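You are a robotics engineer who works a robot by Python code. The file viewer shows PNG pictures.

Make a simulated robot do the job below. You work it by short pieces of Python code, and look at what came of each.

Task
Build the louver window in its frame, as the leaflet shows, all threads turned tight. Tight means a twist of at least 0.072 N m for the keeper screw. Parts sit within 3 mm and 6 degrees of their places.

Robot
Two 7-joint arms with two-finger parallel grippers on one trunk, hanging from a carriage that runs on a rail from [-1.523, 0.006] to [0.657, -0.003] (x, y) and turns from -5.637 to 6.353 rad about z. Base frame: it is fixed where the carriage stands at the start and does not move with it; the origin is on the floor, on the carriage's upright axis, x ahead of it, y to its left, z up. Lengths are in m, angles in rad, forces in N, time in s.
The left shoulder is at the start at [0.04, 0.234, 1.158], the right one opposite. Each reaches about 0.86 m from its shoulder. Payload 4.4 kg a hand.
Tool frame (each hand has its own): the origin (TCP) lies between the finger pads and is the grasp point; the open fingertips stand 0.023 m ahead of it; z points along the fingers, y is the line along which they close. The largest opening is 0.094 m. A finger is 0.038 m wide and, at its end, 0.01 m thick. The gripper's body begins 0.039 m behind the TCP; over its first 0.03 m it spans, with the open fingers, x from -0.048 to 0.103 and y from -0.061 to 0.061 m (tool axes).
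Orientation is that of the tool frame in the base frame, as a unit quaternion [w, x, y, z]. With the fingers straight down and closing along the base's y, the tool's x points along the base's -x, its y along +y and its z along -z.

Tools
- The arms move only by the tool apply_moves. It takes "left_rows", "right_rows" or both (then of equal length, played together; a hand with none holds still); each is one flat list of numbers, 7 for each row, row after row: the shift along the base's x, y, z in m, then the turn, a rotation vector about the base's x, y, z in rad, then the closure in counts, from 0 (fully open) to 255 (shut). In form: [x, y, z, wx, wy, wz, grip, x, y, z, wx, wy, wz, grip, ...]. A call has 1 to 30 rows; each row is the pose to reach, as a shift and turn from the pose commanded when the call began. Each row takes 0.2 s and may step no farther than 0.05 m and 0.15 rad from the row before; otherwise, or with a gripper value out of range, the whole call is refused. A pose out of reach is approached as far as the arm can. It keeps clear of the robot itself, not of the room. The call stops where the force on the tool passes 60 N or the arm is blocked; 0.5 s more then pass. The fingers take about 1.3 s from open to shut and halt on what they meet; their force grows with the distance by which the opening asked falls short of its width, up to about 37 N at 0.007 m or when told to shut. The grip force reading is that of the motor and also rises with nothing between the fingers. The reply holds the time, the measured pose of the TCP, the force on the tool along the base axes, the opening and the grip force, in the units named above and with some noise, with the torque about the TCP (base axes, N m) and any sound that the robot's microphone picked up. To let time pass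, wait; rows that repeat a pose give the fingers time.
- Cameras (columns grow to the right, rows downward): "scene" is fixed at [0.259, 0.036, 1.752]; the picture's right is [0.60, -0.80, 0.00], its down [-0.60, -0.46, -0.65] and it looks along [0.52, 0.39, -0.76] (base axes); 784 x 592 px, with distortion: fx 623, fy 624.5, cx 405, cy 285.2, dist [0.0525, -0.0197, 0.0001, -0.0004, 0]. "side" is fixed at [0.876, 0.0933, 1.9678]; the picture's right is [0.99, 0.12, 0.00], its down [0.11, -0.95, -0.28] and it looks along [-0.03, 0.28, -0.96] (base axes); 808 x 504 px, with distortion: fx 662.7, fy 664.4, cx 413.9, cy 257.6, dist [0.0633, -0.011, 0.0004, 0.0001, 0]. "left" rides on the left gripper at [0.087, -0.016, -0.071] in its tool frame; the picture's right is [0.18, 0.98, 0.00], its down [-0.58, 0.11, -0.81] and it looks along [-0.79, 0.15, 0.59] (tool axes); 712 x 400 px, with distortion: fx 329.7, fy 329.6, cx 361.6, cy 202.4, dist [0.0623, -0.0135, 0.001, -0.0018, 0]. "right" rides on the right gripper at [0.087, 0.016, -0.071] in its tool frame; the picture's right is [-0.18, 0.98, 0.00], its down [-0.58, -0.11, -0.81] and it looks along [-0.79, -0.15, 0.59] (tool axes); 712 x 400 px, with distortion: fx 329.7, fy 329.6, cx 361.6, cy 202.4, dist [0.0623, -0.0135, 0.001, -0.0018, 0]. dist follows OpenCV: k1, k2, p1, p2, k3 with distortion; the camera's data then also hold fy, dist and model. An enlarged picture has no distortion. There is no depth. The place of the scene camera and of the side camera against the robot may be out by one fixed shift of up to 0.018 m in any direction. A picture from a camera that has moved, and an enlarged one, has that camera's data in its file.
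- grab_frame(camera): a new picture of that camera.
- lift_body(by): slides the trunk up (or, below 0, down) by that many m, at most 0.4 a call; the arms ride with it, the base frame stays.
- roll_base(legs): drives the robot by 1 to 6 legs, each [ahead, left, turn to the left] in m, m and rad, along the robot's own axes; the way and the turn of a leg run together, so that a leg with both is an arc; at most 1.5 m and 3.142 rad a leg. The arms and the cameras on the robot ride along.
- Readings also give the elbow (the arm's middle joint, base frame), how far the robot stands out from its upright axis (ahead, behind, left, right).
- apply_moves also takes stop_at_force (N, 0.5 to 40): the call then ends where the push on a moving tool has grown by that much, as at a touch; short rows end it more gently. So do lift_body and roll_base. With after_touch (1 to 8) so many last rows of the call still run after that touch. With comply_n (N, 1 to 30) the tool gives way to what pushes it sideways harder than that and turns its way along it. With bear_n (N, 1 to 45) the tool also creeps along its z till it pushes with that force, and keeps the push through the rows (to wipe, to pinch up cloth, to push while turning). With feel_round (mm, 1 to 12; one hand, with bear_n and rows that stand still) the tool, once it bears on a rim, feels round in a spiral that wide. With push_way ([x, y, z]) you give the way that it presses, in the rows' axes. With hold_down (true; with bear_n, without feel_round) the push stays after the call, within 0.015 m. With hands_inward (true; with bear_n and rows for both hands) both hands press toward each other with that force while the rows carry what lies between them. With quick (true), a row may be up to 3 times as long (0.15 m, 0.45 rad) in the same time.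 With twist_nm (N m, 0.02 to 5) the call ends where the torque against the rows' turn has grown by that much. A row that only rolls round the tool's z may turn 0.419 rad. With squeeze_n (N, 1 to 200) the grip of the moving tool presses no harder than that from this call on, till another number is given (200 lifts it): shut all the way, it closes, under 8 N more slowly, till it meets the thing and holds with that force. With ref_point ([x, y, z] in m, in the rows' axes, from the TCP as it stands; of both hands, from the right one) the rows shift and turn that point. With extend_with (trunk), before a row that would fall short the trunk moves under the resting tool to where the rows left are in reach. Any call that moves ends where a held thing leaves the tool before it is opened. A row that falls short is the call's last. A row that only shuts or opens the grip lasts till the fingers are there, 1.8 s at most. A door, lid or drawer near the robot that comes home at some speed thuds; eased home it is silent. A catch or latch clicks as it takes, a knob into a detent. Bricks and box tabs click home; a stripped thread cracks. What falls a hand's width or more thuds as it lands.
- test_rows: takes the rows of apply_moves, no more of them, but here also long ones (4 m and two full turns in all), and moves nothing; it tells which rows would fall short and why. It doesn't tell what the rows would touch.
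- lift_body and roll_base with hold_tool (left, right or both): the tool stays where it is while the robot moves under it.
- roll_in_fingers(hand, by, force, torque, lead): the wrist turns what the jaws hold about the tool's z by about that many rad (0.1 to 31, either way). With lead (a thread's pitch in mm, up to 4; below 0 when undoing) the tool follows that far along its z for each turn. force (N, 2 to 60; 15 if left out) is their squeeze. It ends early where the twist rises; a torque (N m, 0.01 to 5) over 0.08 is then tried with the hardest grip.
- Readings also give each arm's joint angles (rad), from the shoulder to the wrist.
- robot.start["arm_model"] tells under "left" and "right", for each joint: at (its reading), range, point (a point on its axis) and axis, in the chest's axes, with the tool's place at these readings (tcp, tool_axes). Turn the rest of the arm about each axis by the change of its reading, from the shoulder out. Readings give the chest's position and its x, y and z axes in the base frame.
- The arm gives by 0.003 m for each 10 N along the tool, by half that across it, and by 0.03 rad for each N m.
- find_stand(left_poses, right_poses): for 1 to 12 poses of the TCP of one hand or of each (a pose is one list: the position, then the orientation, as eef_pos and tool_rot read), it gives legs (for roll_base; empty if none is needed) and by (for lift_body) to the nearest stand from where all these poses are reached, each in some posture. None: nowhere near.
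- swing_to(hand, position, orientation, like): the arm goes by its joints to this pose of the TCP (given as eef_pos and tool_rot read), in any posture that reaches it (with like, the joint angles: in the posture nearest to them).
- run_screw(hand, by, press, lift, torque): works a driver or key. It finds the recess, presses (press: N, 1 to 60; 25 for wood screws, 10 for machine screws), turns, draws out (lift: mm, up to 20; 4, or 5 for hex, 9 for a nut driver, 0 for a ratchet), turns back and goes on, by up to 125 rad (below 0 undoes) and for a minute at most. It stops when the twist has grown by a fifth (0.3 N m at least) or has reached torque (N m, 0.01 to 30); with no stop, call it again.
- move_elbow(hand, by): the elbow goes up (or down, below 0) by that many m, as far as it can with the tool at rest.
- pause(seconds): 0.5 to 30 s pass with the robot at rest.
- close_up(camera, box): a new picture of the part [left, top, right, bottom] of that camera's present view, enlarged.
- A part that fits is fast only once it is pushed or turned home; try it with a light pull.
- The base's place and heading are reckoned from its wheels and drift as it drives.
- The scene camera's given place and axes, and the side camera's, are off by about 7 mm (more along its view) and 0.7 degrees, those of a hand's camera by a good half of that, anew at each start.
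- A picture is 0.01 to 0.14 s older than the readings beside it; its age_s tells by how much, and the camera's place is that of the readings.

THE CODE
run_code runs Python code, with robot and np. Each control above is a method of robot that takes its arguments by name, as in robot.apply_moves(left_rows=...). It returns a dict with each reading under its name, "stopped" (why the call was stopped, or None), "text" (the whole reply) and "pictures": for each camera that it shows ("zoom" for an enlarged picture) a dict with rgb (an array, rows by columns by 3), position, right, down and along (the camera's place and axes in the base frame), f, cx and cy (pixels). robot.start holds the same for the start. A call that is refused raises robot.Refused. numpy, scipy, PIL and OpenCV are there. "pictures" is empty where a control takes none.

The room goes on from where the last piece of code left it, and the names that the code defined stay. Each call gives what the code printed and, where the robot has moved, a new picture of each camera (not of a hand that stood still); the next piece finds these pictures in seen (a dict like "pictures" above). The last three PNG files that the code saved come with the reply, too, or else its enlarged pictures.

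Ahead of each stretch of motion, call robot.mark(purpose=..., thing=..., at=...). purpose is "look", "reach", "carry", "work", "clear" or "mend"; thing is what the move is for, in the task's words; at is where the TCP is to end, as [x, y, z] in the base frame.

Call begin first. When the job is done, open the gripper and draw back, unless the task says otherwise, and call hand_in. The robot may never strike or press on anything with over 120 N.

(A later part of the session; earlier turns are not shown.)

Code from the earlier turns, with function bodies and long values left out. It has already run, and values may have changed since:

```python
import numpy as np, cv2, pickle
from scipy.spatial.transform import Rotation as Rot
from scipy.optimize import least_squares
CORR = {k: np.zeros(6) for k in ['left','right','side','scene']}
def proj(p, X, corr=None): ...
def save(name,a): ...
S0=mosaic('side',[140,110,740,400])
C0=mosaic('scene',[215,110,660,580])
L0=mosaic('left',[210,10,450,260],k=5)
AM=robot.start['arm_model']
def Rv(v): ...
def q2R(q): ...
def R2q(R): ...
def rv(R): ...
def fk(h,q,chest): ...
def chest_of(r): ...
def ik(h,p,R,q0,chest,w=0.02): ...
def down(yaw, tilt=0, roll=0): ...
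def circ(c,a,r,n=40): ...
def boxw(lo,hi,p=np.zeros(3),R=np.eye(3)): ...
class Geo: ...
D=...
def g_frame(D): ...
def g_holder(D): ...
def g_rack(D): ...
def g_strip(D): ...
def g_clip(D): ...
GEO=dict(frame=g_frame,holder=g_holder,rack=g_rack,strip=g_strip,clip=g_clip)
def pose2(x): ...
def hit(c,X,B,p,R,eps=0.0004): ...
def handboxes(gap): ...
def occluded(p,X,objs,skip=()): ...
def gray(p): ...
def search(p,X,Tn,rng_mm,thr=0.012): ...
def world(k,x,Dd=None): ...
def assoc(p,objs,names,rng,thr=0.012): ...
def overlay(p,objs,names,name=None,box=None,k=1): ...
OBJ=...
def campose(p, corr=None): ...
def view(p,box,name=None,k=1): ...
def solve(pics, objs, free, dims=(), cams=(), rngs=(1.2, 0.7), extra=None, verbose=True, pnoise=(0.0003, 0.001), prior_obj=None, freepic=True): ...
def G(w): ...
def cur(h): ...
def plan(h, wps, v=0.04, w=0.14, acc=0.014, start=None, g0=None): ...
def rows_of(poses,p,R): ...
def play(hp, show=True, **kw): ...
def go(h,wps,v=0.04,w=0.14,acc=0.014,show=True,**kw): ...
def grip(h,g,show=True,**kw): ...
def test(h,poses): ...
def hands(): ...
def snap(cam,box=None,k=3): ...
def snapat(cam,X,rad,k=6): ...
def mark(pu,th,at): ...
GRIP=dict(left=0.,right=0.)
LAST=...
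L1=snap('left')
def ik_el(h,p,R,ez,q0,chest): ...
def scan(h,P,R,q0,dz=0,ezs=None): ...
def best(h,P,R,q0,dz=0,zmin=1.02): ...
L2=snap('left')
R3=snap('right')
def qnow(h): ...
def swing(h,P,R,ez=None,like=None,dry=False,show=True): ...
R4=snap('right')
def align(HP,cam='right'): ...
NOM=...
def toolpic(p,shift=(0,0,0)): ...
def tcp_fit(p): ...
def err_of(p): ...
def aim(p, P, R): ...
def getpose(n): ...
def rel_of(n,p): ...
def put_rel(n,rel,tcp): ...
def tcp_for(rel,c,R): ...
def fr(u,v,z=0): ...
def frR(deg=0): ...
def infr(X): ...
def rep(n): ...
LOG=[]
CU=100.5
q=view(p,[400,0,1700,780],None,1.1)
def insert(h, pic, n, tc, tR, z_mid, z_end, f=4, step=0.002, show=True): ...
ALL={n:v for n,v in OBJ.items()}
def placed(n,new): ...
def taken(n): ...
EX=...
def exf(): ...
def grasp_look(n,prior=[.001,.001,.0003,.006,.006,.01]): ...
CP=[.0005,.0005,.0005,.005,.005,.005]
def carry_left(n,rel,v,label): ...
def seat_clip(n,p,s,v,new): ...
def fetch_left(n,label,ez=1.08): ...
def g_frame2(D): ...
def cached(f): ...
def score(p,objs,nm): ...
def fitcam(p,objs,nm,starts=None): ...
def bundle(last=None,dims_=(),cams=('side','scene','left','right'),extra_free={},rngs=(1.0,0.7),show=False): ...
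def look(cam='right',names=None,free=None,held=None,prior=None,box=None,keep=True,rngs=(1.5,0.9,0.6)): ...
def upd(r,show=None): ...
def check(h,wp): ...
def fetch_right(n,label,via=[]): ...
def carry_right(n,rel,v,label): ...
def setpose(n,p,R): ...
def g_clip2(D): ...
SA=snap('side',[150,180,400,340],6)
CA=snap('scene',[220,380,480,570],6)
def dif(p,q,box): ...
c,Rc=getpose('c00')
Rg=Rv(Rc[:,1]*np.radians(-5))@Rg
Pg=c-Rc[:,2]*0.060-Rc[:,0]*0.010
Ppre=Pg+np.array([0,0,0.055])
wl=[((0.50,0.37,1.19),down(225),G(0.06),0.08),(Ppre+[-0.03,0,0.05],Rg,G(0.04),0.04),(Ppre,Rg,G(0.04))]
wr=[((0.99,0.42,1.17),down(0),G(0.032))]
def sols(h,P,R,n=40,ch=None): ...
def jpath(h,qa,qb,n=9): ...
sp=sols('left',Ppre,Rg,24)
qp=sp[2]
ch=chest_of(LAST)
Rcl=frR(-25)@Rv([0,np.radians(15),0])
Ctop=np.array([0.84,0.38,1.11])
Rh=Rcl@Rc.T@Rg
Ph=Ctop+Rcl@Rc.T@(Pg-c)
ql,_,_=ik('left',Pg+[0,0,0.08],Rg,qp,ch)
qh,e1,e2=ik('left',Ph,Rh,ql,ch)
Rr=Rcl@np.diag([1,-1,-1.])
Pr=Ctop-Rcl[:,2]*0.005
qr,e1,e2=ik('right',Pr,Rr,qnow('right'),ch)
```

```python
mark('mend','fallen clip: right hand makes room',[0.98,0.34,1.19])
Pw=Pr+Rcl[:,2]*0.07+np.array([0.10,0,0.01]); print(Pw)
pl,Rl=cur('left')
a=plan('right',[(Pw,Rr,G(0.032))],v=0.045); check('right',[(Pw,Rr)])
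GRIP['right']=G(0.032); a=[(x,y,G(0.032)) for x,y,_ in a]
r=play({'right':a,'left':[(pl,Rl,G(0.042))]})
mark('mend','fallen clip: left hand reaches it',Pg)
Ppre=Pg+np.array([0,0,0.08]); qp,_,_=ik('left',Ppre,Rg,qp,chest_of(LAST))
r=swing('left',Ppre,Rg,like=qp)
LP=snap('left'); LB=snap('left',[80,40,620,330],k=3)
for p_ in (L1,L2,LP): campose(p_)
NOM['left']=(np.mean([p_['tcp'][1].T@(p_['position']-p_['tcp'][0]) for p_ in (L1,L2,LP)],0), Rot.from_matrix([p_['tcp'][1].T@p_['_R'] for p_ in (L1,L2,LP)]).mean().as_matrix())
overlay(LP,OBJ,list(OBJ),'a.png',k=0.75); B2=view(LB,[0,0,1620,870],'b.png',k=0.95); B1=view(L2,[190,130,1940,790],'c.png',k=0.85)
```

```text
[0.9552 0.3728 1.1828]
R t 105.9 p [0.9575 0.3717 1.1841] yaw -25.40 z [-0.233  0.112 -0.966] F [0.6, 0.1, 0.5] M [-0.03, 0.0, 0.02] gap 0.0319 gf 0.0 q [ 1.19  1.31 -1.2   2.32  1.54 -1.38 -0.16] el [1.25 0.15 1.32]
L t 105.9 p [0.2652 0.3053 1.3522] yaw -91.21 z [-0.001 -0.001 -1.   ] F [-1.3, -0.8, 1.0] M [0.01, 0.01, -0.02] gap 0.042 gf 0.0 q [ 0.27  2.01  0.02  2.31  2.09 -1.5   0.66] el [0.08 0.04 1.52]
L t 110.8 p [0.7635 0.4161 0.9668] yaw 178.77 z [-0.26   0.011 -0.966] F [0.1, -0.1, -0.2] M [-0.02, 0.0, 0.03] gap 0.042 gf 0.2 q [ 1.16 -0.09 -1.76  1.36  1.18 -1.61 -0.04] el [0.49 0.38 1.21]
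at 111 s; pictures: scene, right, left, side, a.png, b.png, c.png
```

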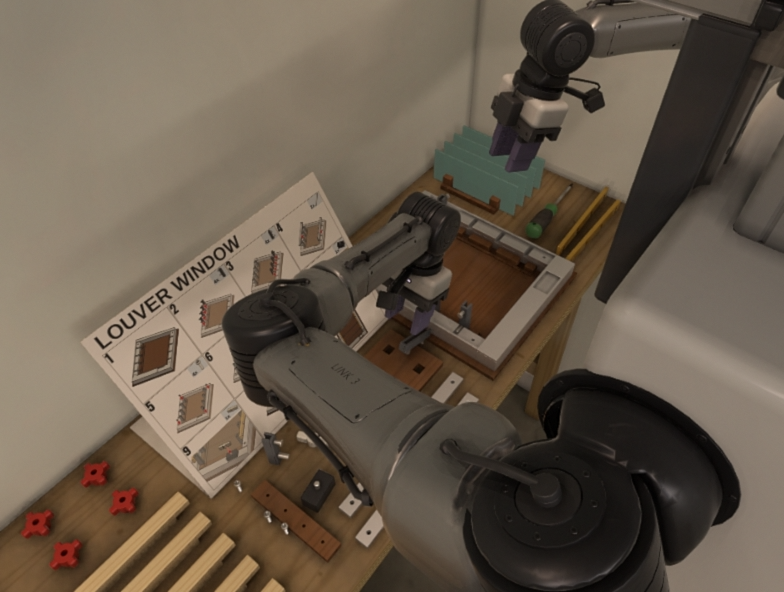

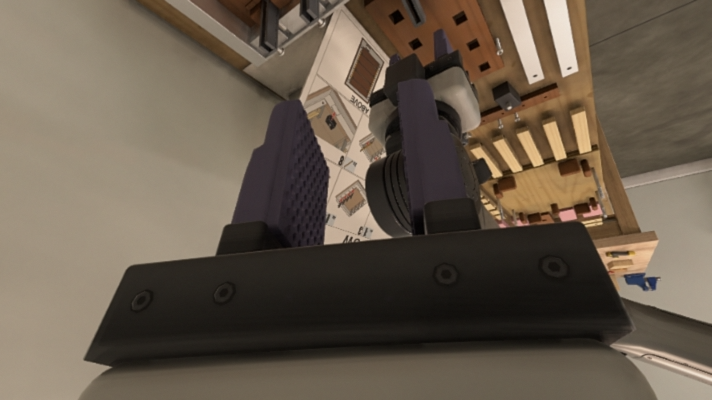

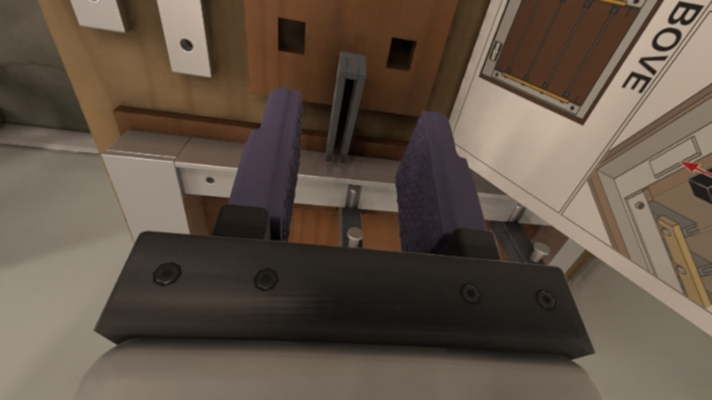

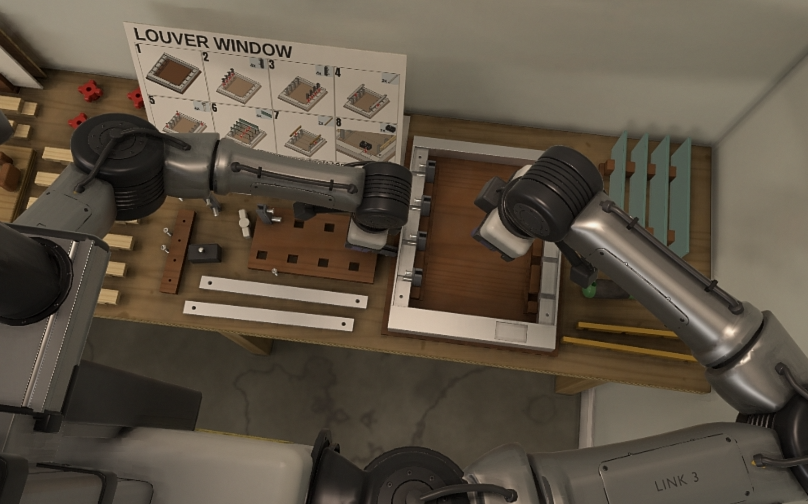

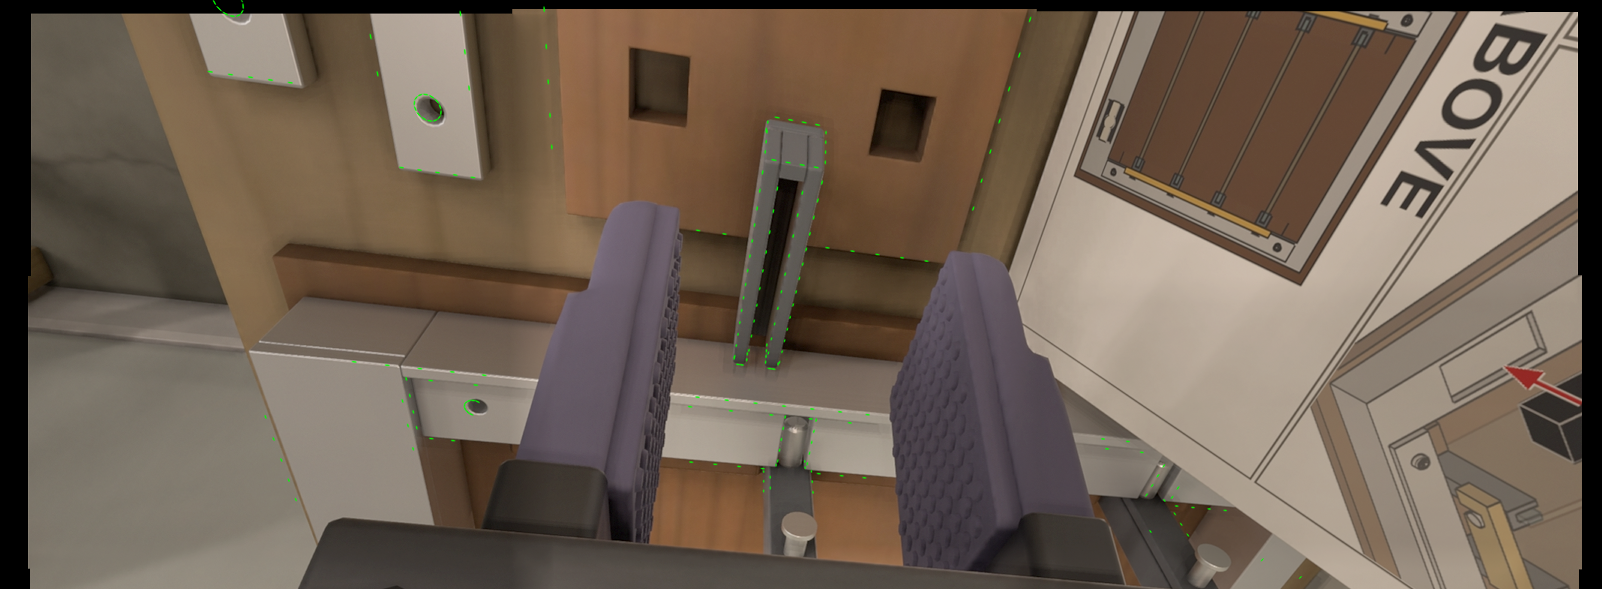

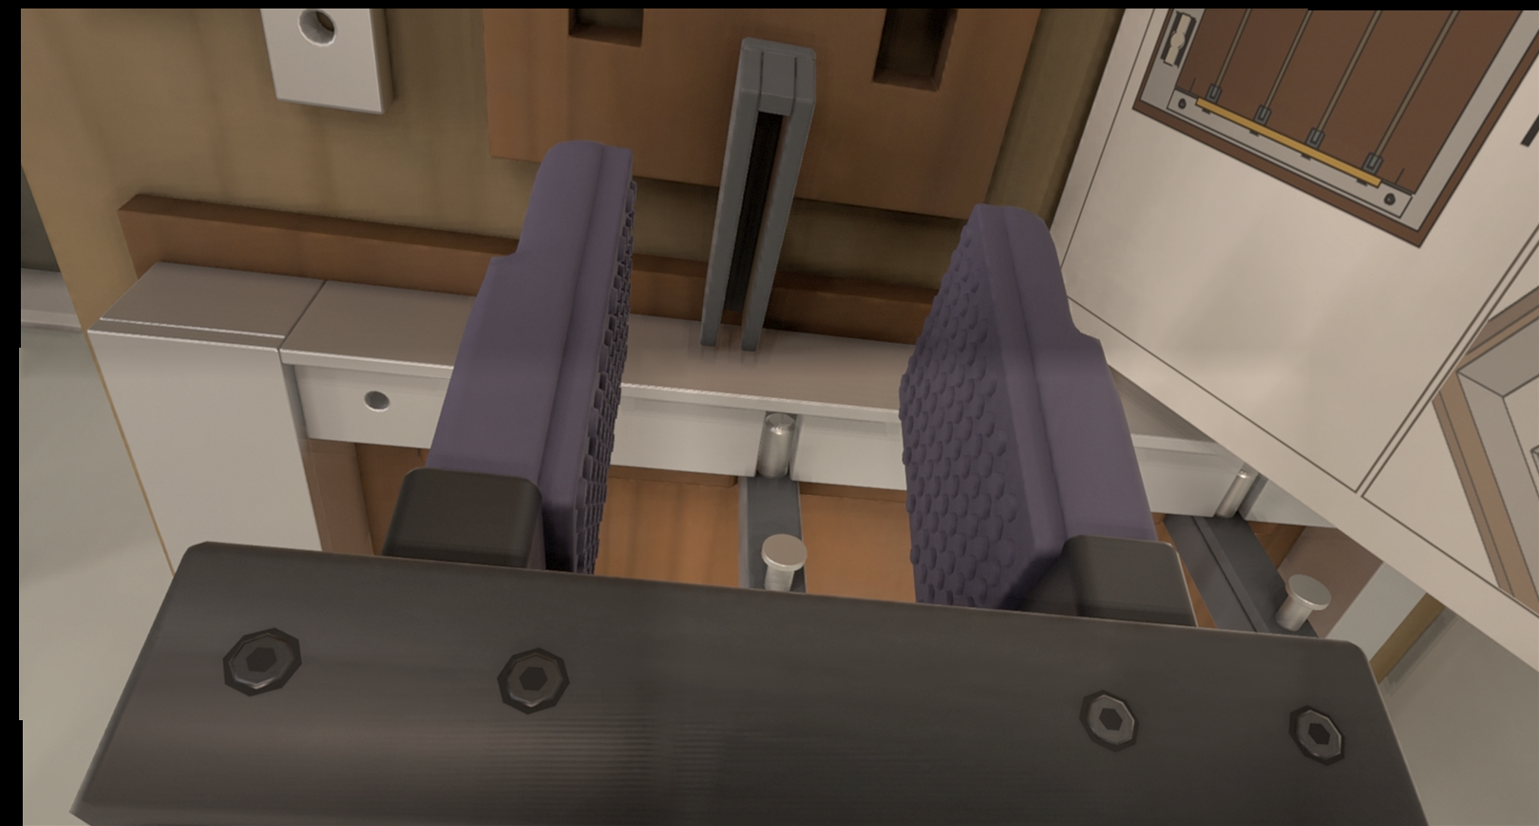

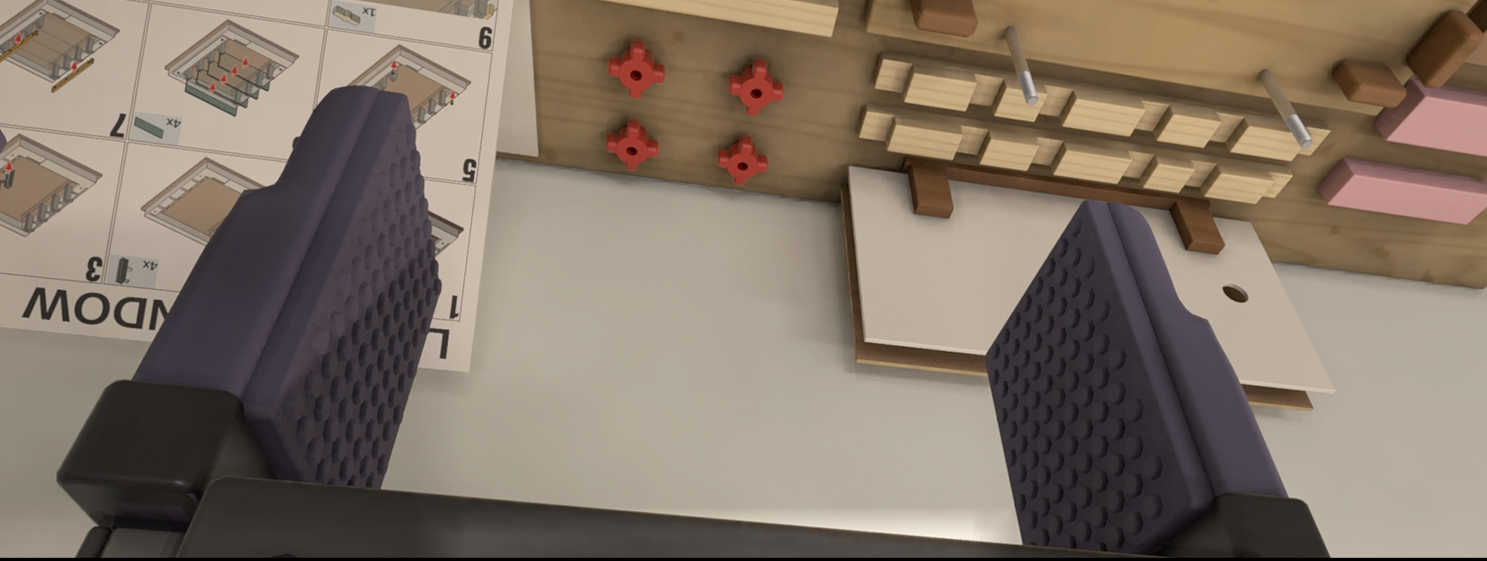

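```python
GL=[(toolpic(B1),0.0941,n,s,u) for n,s,u in [('tip',-1,(406,95)),('tip',1,(1086,201)),('far',1,(986,357)),('step',-1,(245,193)),('step',1,(1208,319)),('base',-1,(113,382)),('base',1,(1296,499))]]+[(toolpic(B2),0.042,n,s,u) for n,s,u in [('tip',-1,(630,150)),('tip',1,(976,206)),('far',1,(901,386)),('step',-1,(491,257)),('step',1,(1099,340)),('base',-1,(410,470)),('base',1,(1171,544))]]
BL=[(-1,0,(261,661)),(-1,1,(533,680)),(1,1,(1110,720)),(1,0,(1317,735))]; tpB2=toolpic(B2)
def fl(x):
    v=EX['vars']; r=[]
    for q,gap,n,s,u in GL:
        X=v['tip']*[-1,0.4,1] if n=='far' else v[n]; r+=list((proj(q,[X[0],s*(X[1]+gap/2),X[2]],x)-u)/(2.5 if n in('far','base') else 1.5))
    for s,i,u in BL: b=v['bolt']; r+=list((proj(tpB2,[b[0],s*b[1+i],b[3]],x)-u)/1.5)
    return np.r_[r,x[:3]/0.003,x[3:]/0.005]
s=least_squares(fl,np.zeros(6),x_scale=1e-3); print(s.x,np.abs(s.fun).max()); L0['dc']=L0['dc']+CORR['left']-s.x; CORR['left']=s.x
D['hy']=57.0; OBJ['holder'][1][1]+=0.0017
solve([(SA,['holder']),(CA,['holder']),(S0,['holder']),(C0,['holder'])],OBJ,{'holder':[0,1,5]},['hy','hx'],rngs=(0.8,0.6)); print(D['hy'],OBJ['holder'])
LP['there']=set(OBJ); print(fitcam(LP,OBJ,list(OBJ)),err_of(LP)[0],rv(err_of(LP)[1]))
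P,R=aim(LP,Pg,Rg)
r=go('left',[(P,R,G(0.036))],v=0.02)
r=grip('left',255,squeeze_n=30)
p=snap('left'); save('a.png',view(p,[500,0,1600,780])['rgb'])
```

```text
[ 0.0013  0.0015 -0.0039 -0.0027  0.0021  0.003 ] 3.032684161735233
fit [('side', 57, 0.21), ('scene', 39, 0.2), ('side', 68, 0.19), ('scene', 67, 0.31)]
57.382382491096145 ['holder', array([ 0.6732,  0.4152,  0.851 ,  0.    ,  0.    , -0.0055])]
[109, 106, 106, 106, 106, 104, 49] [-0.0008  0.0003 -0.0001] [ 0.0008 -0.0007 -0.0003]
L t 112.2 p [0.7632 0.4148 0.8878] yaw 178.92 z [-0.26   0.015 -0.966] F [-0.4, -0.8, 0.4] M [0.01, -0.01, 0.01] gap 0.0362 gf 0.0 q [ 1.06 -0.14 -1.85  1.17  1.11 -1.48 -0.11] el [0.51 0.36 1.17]
L t 113.5 p [0.7636 0.4151 0.8877] yaw 178.92 z [-0.26   0.015 -0.966] F [-0.1, 0.9, 0.4] M [0.01, 0.01, 0.01] gap 0.0134 gf 29.1 q [ 1.06 -0.14 -1.85  1.16  1.11 -1.48 -0.11] el [0.51 0.36 1.17]
  stopped: None {'left_mean force': [-0.16, -0.2, -0.01]}
at 114 s; pictures: scene, left, side, a.png
```

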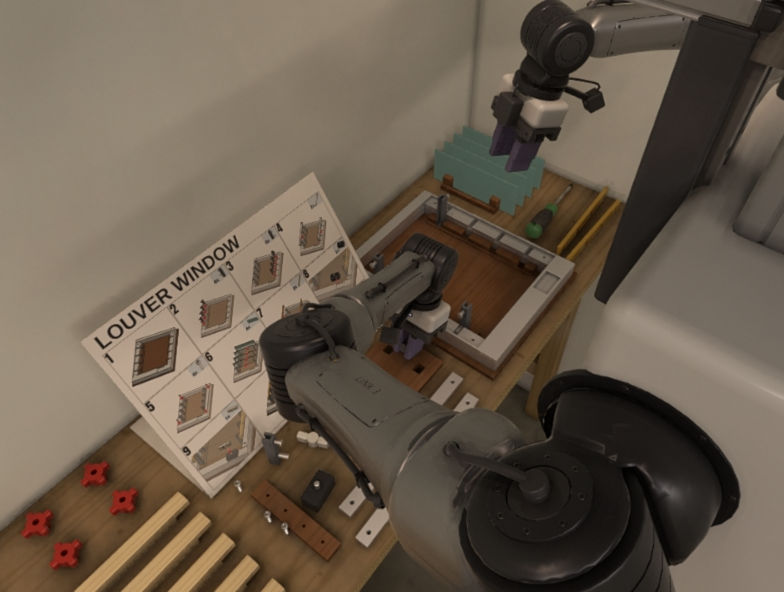

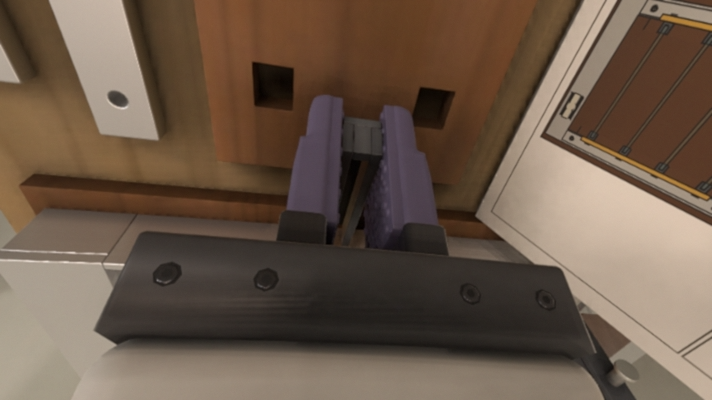

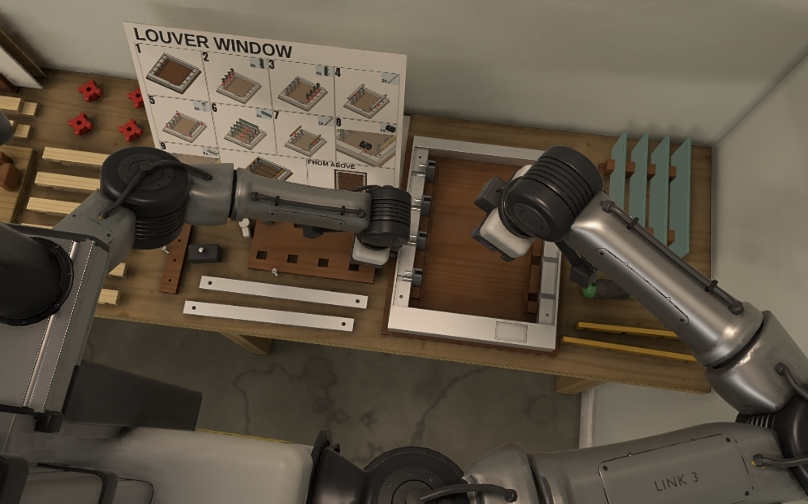

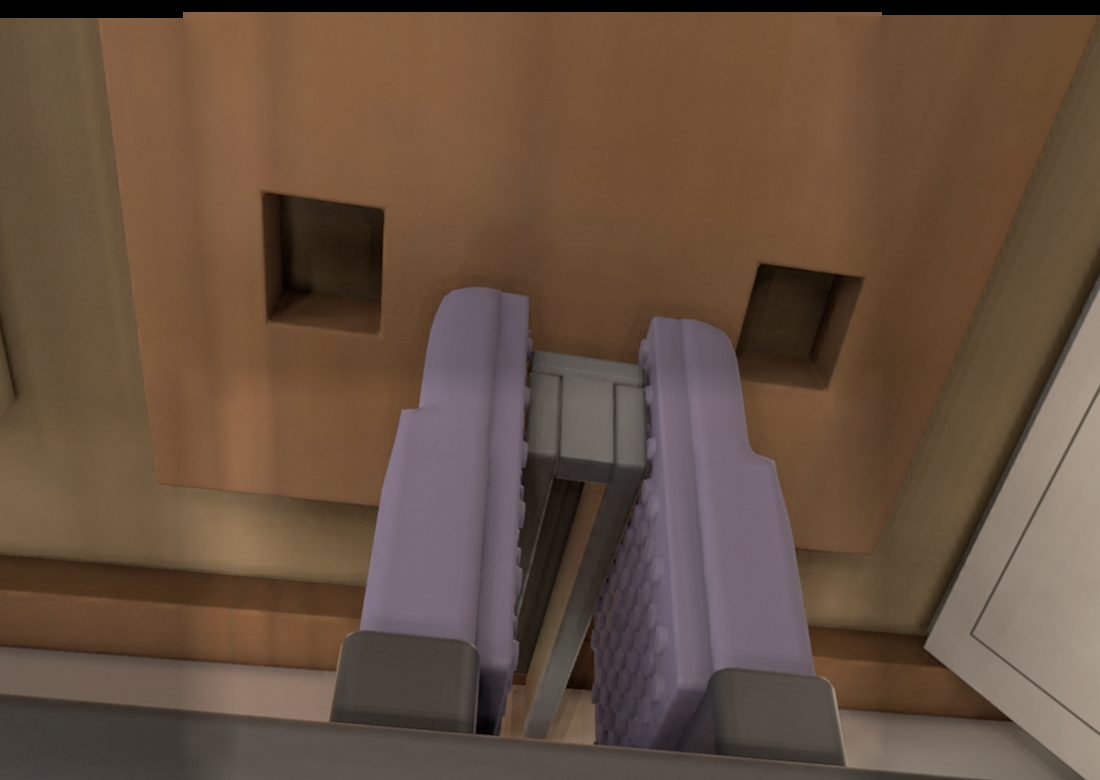

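```python
p['there']=set(OBJ); fitcam(p,OBJ,['frame','holder','sA']); relL=rel_of('c00',p); print(relL[0])
mark('mend','fallen clip: turn it upright for the right hand',Ph)
p0,R0_=cur('left')
r=go('left',[(p0+[-0.015,0,0.105],R0_,None)],v=0.035,show=False); assert not r['stopped']
ch=chest_of(LAST); qh,e1,e2=ik('left',Ph,Rh,qh,ch)
r=swing('left',Ph,Rh,like=qh); assert r['left_finger_gap']>0.012
put_rel('c00',relL,cur('left')); c2,Rc2=getpose('c00'); print(c2,Rc2)
Rr=Rc2@np.diag([1,-1,-1.]); Pr=c2-Rc2[:,2]*0.005
mark('mend','fallen clip: right hand takes it',Pr)
wp=[(Pr+Rc2[:,2]*0.06+[0.01,0,0],Rr,None,0.02),(Pr+Rc2[:,2]*0.04,Rr,None)]; check('right',wp+[(Pr,Rr)])
r=go('right',wp,v=0.03)
p=snap('right'); p['there']={'c00'}
solve([(p,['c00'])],OBJ,{'c00':[0,1,2,3,4,5]},rngs=(3,2,1,0.6),prior_obj=[.002,.002,.002,.01,.01,.01],freepic=False); print(getpose('c00')[0]-c2,rv(getpose('c00')[1]@Rc2.T))
overlay(p,OBJ,['c00'],'a.png',[500,0,1600,780])
```

```text
[-0.0587  0.0007  0.0149]
L t 117.6 p [0.8178 0.3905 1.0544] yaw 154.21 z [ 0.892 -0.418 -0.172] F [0.3, 0.6, -0.4] M [0.01, 0.0, 0.01] gap 0.0134 gf 28.3 q [ 0.6   0.11 -0.98  1.48  1.83 -1.07 -1.29] el [0.41 0.27 1.06]
[0.8406 0.3805 1.1097] [[ 0.8756  0.4257  0.228 ]
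 [-0.4106  0.9048 -0.1126]
 [-0.2543  0.0049  0.9671]]
R t 119.1 p [0.8486 0.3773 1.1437] yaw -25.41 z [-0.232  0.109 -0.967] F [0.2, -0.8, -0.8] M [0.0, 0.0, -0.04] gap 0.0319 gf 0.1 q [ 1.17  1.   -1.3   2.35  1.33 -1.41  0.17] el [1.19 0.24 1.28]
fit [('right', 38, 1.12)]
[-0.0014 -0.0008  0.0002] [ 0.0003  0.001  -0.0019]
at 119 s; pictures: scene, right, left, side, a.png
```

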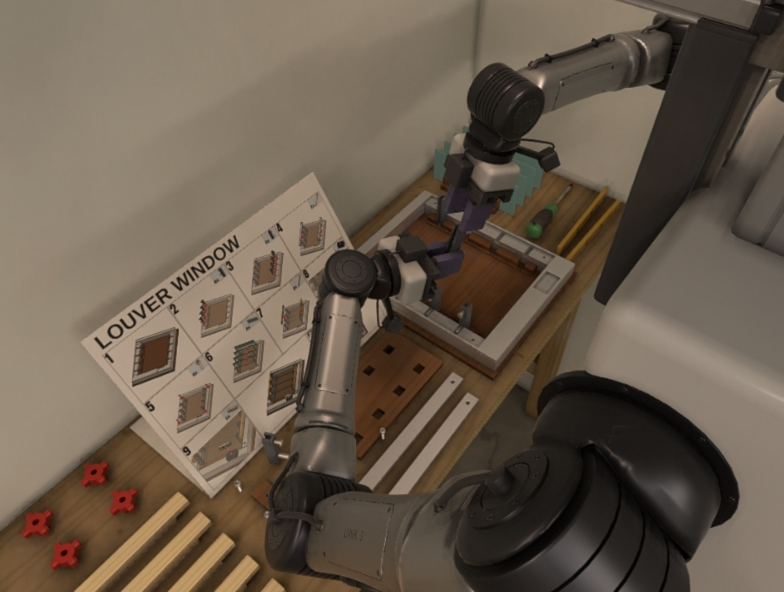

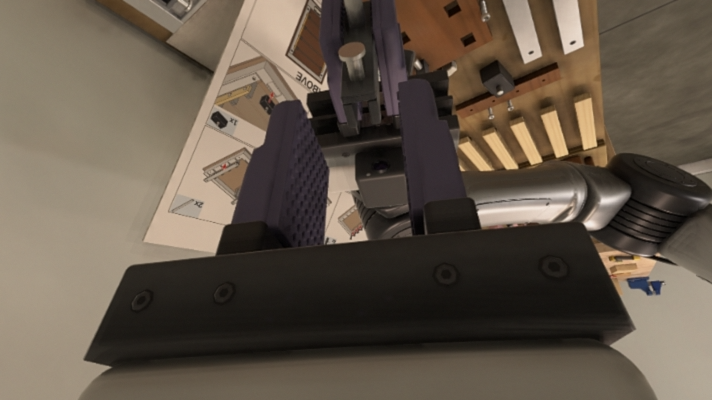

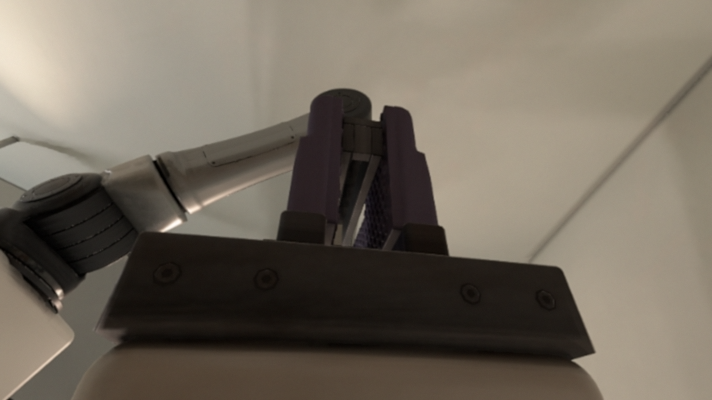

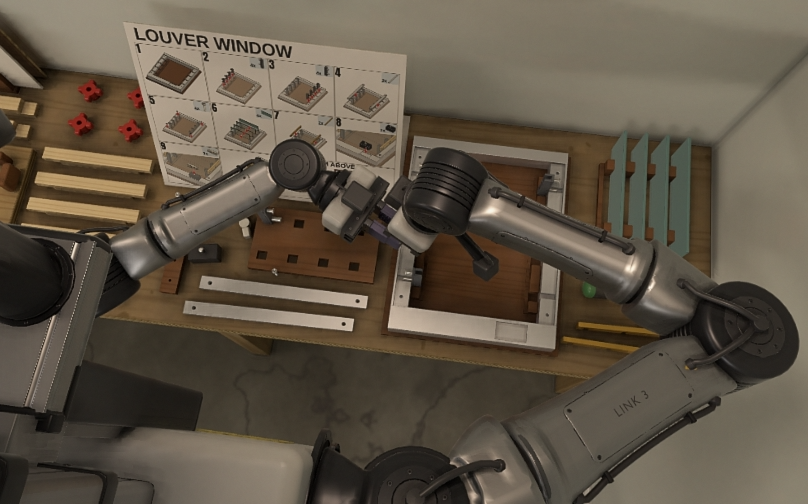

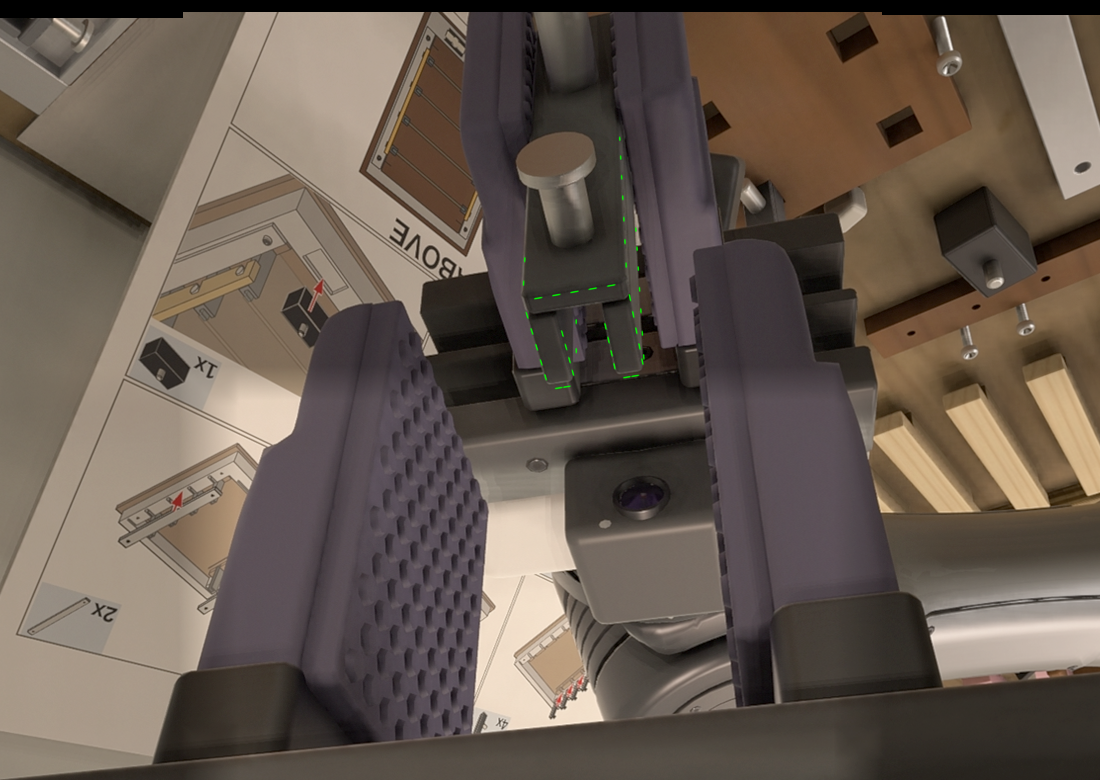

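```python
c2,Rc2=getpose('c00'); Rr=Rc2@np.diag([1,-1,-1.]); Pr=c2-Rc2[:,2]*0.005
P,R=aim(p,Pr,Rr)
r=go('right',[(P,R,G(0.028))],v=0.018)
r=grip('right',255,squeeze_n=30); assert 0.012<r['right_finger_gap']<0.015
print(r['left_force'])
r=grip('left',G(0.04))
rel=(np.array([0,0,-0.005]),np.diag([1,-1,-1.]))
p=snap('right'); p['there']={'c00'}; put_rel('c00',rel,tcp_fit(p))
solve([(p,['c00'])],OBJ,{'c00':[0,1,2,3,4,5]},rngs=(2,1,0.6),prior_obj=[.001,.001,.001,.01,.01,.01],freepic=False); rel=rel_of('c00',p); print(rel[0],rv(rel[1]@np.diag([1,-1,-1.])))
overlay(p,OBJ,['c00'],'a.png',[500,0,1600,780])
```

```text
R t 120.6 p [0.8381 0.3799 1.1061] yaw -24.70 z [-0.222  0.116 -0.968] F [0.8, 0.6, -0.1] M [0.01, -0.02, -0.02] gap 0.0291 gf 0.1 q [ 1.11  0.96 -1.35  2.31  1.22 -1.38  0.16] el [1.18 0.25 1.25]
R t 121.8 p [0.8381 0.3798 1.106 ] yaw -24.85 z [-0.225  0.113 -0.968] F [0.7, 0.4, 0.0] M [0.0, 0.05, -0.03] gap 0.0133 gf 28.5 q [ 1.11  0.96 -1.35  2.31  1.22 -1.38  0.16] el [1.18 0.25 1.25]
  stopped: None {'right_mean force': [0.39, 0.0, -0.08]}
[0.0, 0.2, -1.1]
L t 122.8 p [0.818  0.3902 1.0542] yaw 154.05 z [ 0.89  -0.423 -0.172] F [0.2, -0.5, -0.1] M [0.01, 0.0, 0.0] gap 0.0404 gf 0.1 q [ 0.6   0.11 -0.98  1.48  1.83 -1.07 -1.28] el [0.41 0.27 1.05]
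  stopped: None {'left_mean force': [-0.09, -0.24, 0.07]}
fit [('right', 23, 0.24)]
[-0.0004 -0.0001 -0.0056] [-0.0058  0.0009  0.001 ]
at 123 s; pictures: scene, right, left, side, a.png
```

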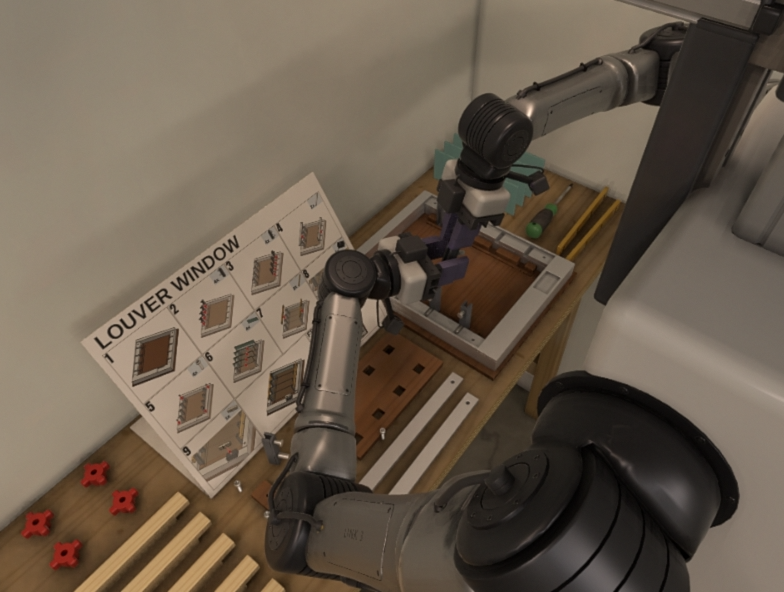

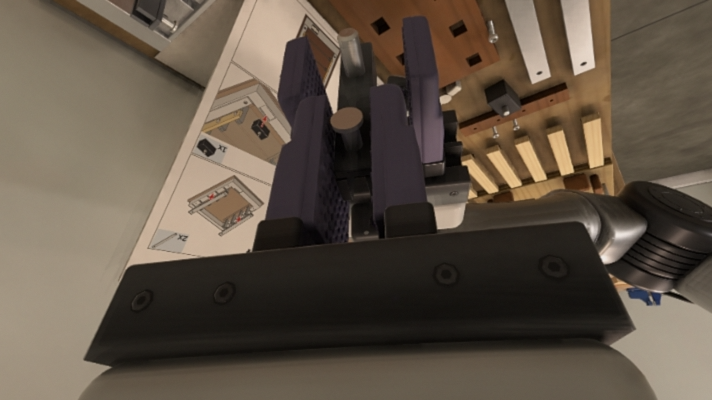

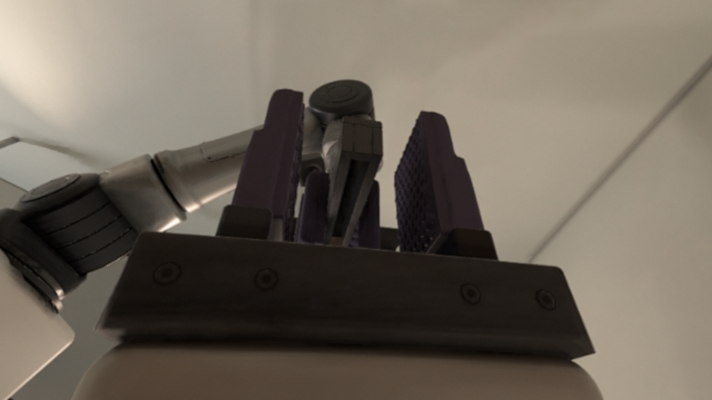

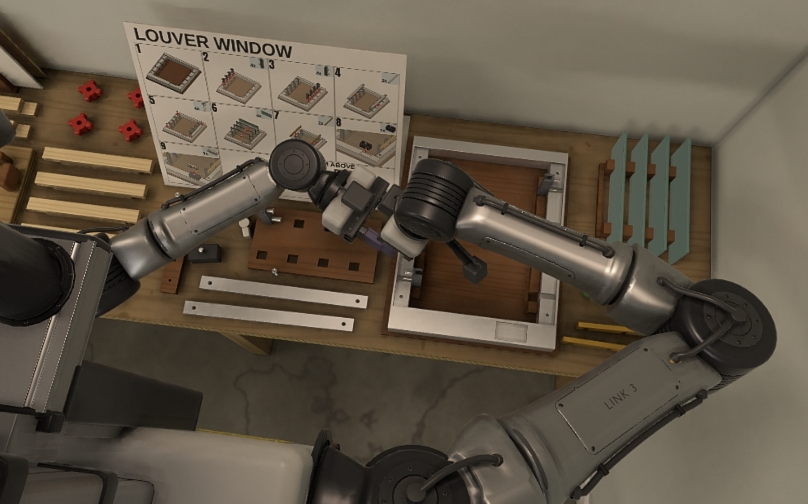

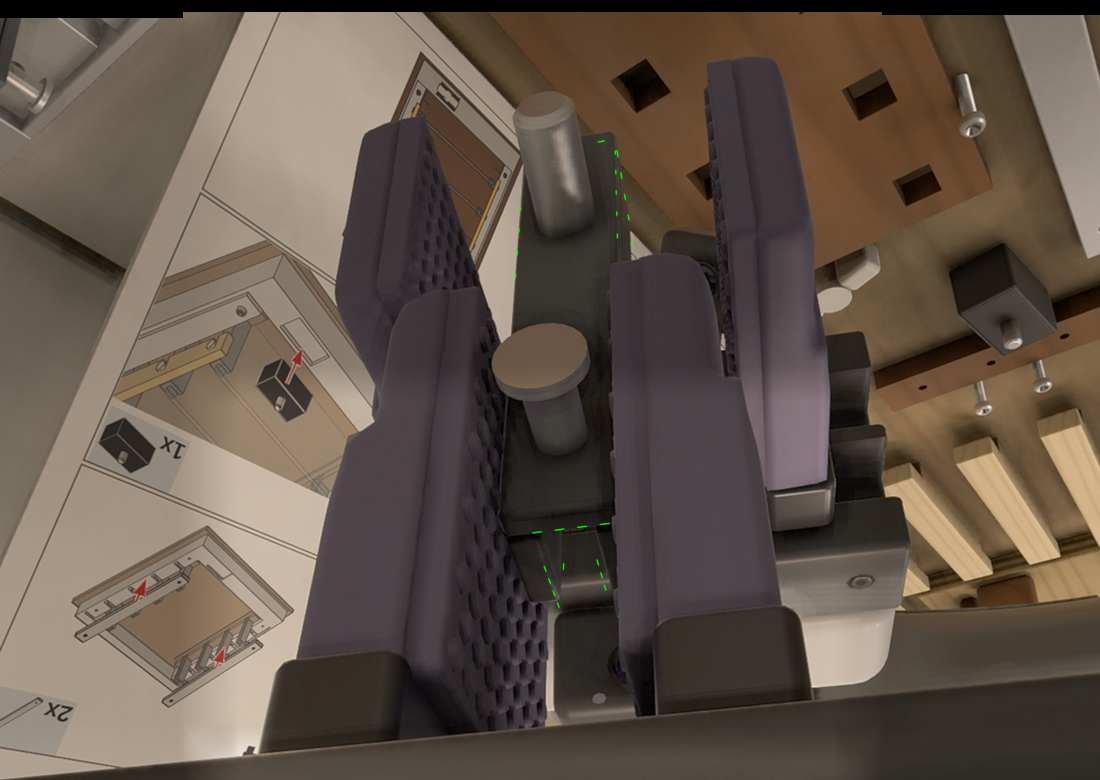

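```python
D.update(fx=19.2,fz=-10.,frr=5.,px=23.6,pz=-53.5,pr=3.4)
def g_clip3(D):
    P,Tn,B=g_clip2(D); d=type('d',(),D); g=Geo()
    g.circ((d.fx,0,d.fz),d.frr,16,0); g.circ((d.px,0,d.pz),d.pr,12,0)
    g.box(d.cx,d.fx-2,-3,3,d.fz-3,d.fz+3); g.box(d.fx-2,d.fx,-4.6,4.6,d.fz-4.6,d.fz+4.6); g.box(d.cx,d.px,-3.9,3.9,d.pz-3.9,d.pz+3.9)
    a,b,c=g.out(); return np.vstack([P,a]),np.vstack([Tn,b]),np.vstack([B[:-2],c])
GEO['clip']=cached(g_clip3)
pR4=[q for q in LOG if 'R4' in q['there']][0]
solve([(pR4,['R4']),(R3,['c30','c31','c21']),(R4,['c31','c21','c20']),(C0,['c00','c10','c20','c30','cL']),(S0,['c00','c10','c20','c30','cL'])],ALL,{},['fx','fz','frr','px','pz','pr'],rngs=(1.2,0.8,0.5),freepic=False); print({k:D[k] for k in['fx','fz','frr','px','pz','pr']})
put_rel('c00',(np.array([0,0,-0.005]),np.diag([1,-1,-1.])),tcp_fit(p))
solve([(p,['c00'])],OBJ,{'c00':[0,1,2,3,4,5]},rngs=(1,0.6),prior_obj=[.001,.001,.001,.01,.01,.01],freepic=False); rel=rel_of('c00',p); print(rel[0],rv(rel[1]@np.diag([1,-1,-1.])))
overlay(p,OBJ,['c00'],'b.png',[800,0,1300,700])
P,R=tcp_for(rel,fr(CU-2.0,32,58.5),frR(0)); p0,R0_=cur('right')
mark('carry','sixth clip, right side',P+[0.002,0,-0.015])
wp=[(p0+R0_[:,0]*0.05+[0,0,0.008],R0_,None,0.025),(P+[-0.02,-0.008,0.065],R,None,0.045),(P,R,None,0,0.015)]; check('right',wp)
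r=go('right',wp); assert not r['stopped']
ch=chest_of(LAST); Ppark=np.array([0.24,0.36,1.14]); qk,e1,e2=ik('left',Ppark,down(235),np.array([1.2,1.0,-1.6,2.0,1.3,-1.5,0.0]),ch); print(qk,e1,e2); jpath('left',qnow('left'),qk)
p=look(held=('c00',rel),free={'c00':[0,1,2,3,4,5]},prior=CP); rep('c00'); overlay(p,OBJ,list(OBJ),'a.png',k=0.75)
```

```text
fit [('right', 82, 0.78), ('right', 261, 0.45), ('right', 124, 0.65), ('scene', 449, 0.49), ('side', 430, 0.59)]
{'fx': np.float64(19.599641357996298), 'fz': np.float64(-10.64404349144034), 'frr': np.float64(5.025333100888253), 'px': np.float64(24.003018246406945), 'pz': np.float64(-52.818740892002005), 'pr': np.float64(2.652459652522631)}
fit [('right', 46, 1.26)]
[ 0.0005  0.0004 -0.0053] [0.0006 0.0082 0.0075]
R t 126.1 p [1.0574 0.4947 0.9347] yaw 0.12 z [-0.01   0.002 -1.   ] F [0.1, -0.9, 1.0] M [0.0, 0.03, 0.0] gap 0.0133 gf 28.5 q [ 0.99  0.98 -1.46  1.5   1.27 -1.17 -1.03] el [1.18 0.22 1.23]
[ 1.3129  1.5214 -1.4818  2.2279  1.4574 -1.4456  0.1224] 8.328811637462592e-06 0.00013262640890603577
[0.817 0.393 1.056] x [-0.16  0.08 -0.98] z [ 0.89 -0.42 -0.17] el [0.41 0.27 1.06] wr [0.67 0.46 1.08]
[0.745 0.413 1.042] x [-0.38  0.08 -0.92] z [ 0.83 -0.41 -0.38] el [0.34 0.29 1.08] wr [0.61 0.48 1.1 ]
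[0.669 0.431 1.037] x [-0.59  0.05 -0.81] z [ 0.74 -0.36 -0.57] el [0.28 0.3  1.12] wr [0.55 0.49 1.13]
[0.589 0.444 1.04 ] x [-0.76 -0.02 -0.65] z [ 0.63 -0.29 -0.72] el [0.22 0.3  1.16] wr [0.49 0.49 1.16]
[0.509 0.449 1.052] x [-0.87 -0.14 -0.48] z [ 0.5  -0.22 -0.84] el [0.17 0.28 1.2 ] wr [0.43 0.48 1.19]
[0.431 0.443 1.071] x [-0.9  -0.3  -0.31] z [ 0.37 -0.14 -0.92] el [0.13 0.25 1.25] wr [0.37 0.47 1.22]
[0.358 0.426 1.094] x [-0.86 -0.48 -0.17] z [ 0.23 -0.08 -0.97] el [0.09 0.21 1.29] wr [0.32 0.44 1.25]
[0.294 0.398 1.118] x [-0.75 -0.66 -0.06] z [ 0.11 -0.03 -0.99] el [0.06 0.16 1.32] wr [0.28 0.4  1.28]
[0.24 0.36 1.14] x [-0.57 -0.82  0.  ] z [-0. -0. -1.] el [0.05 0.1  1.35] wr [0.24 0.36 1.3 ]
score 129 65 tcp err mm [ 1.  -1.6 -0.7] [ 0.2 -1.4 -1.8]
c00 uvz [100.1  32.1  58.3] yaw -0.15 lean [-0.11 -0.17]
at 126 s; pictures: scene, right, side, b.png, a.png
```

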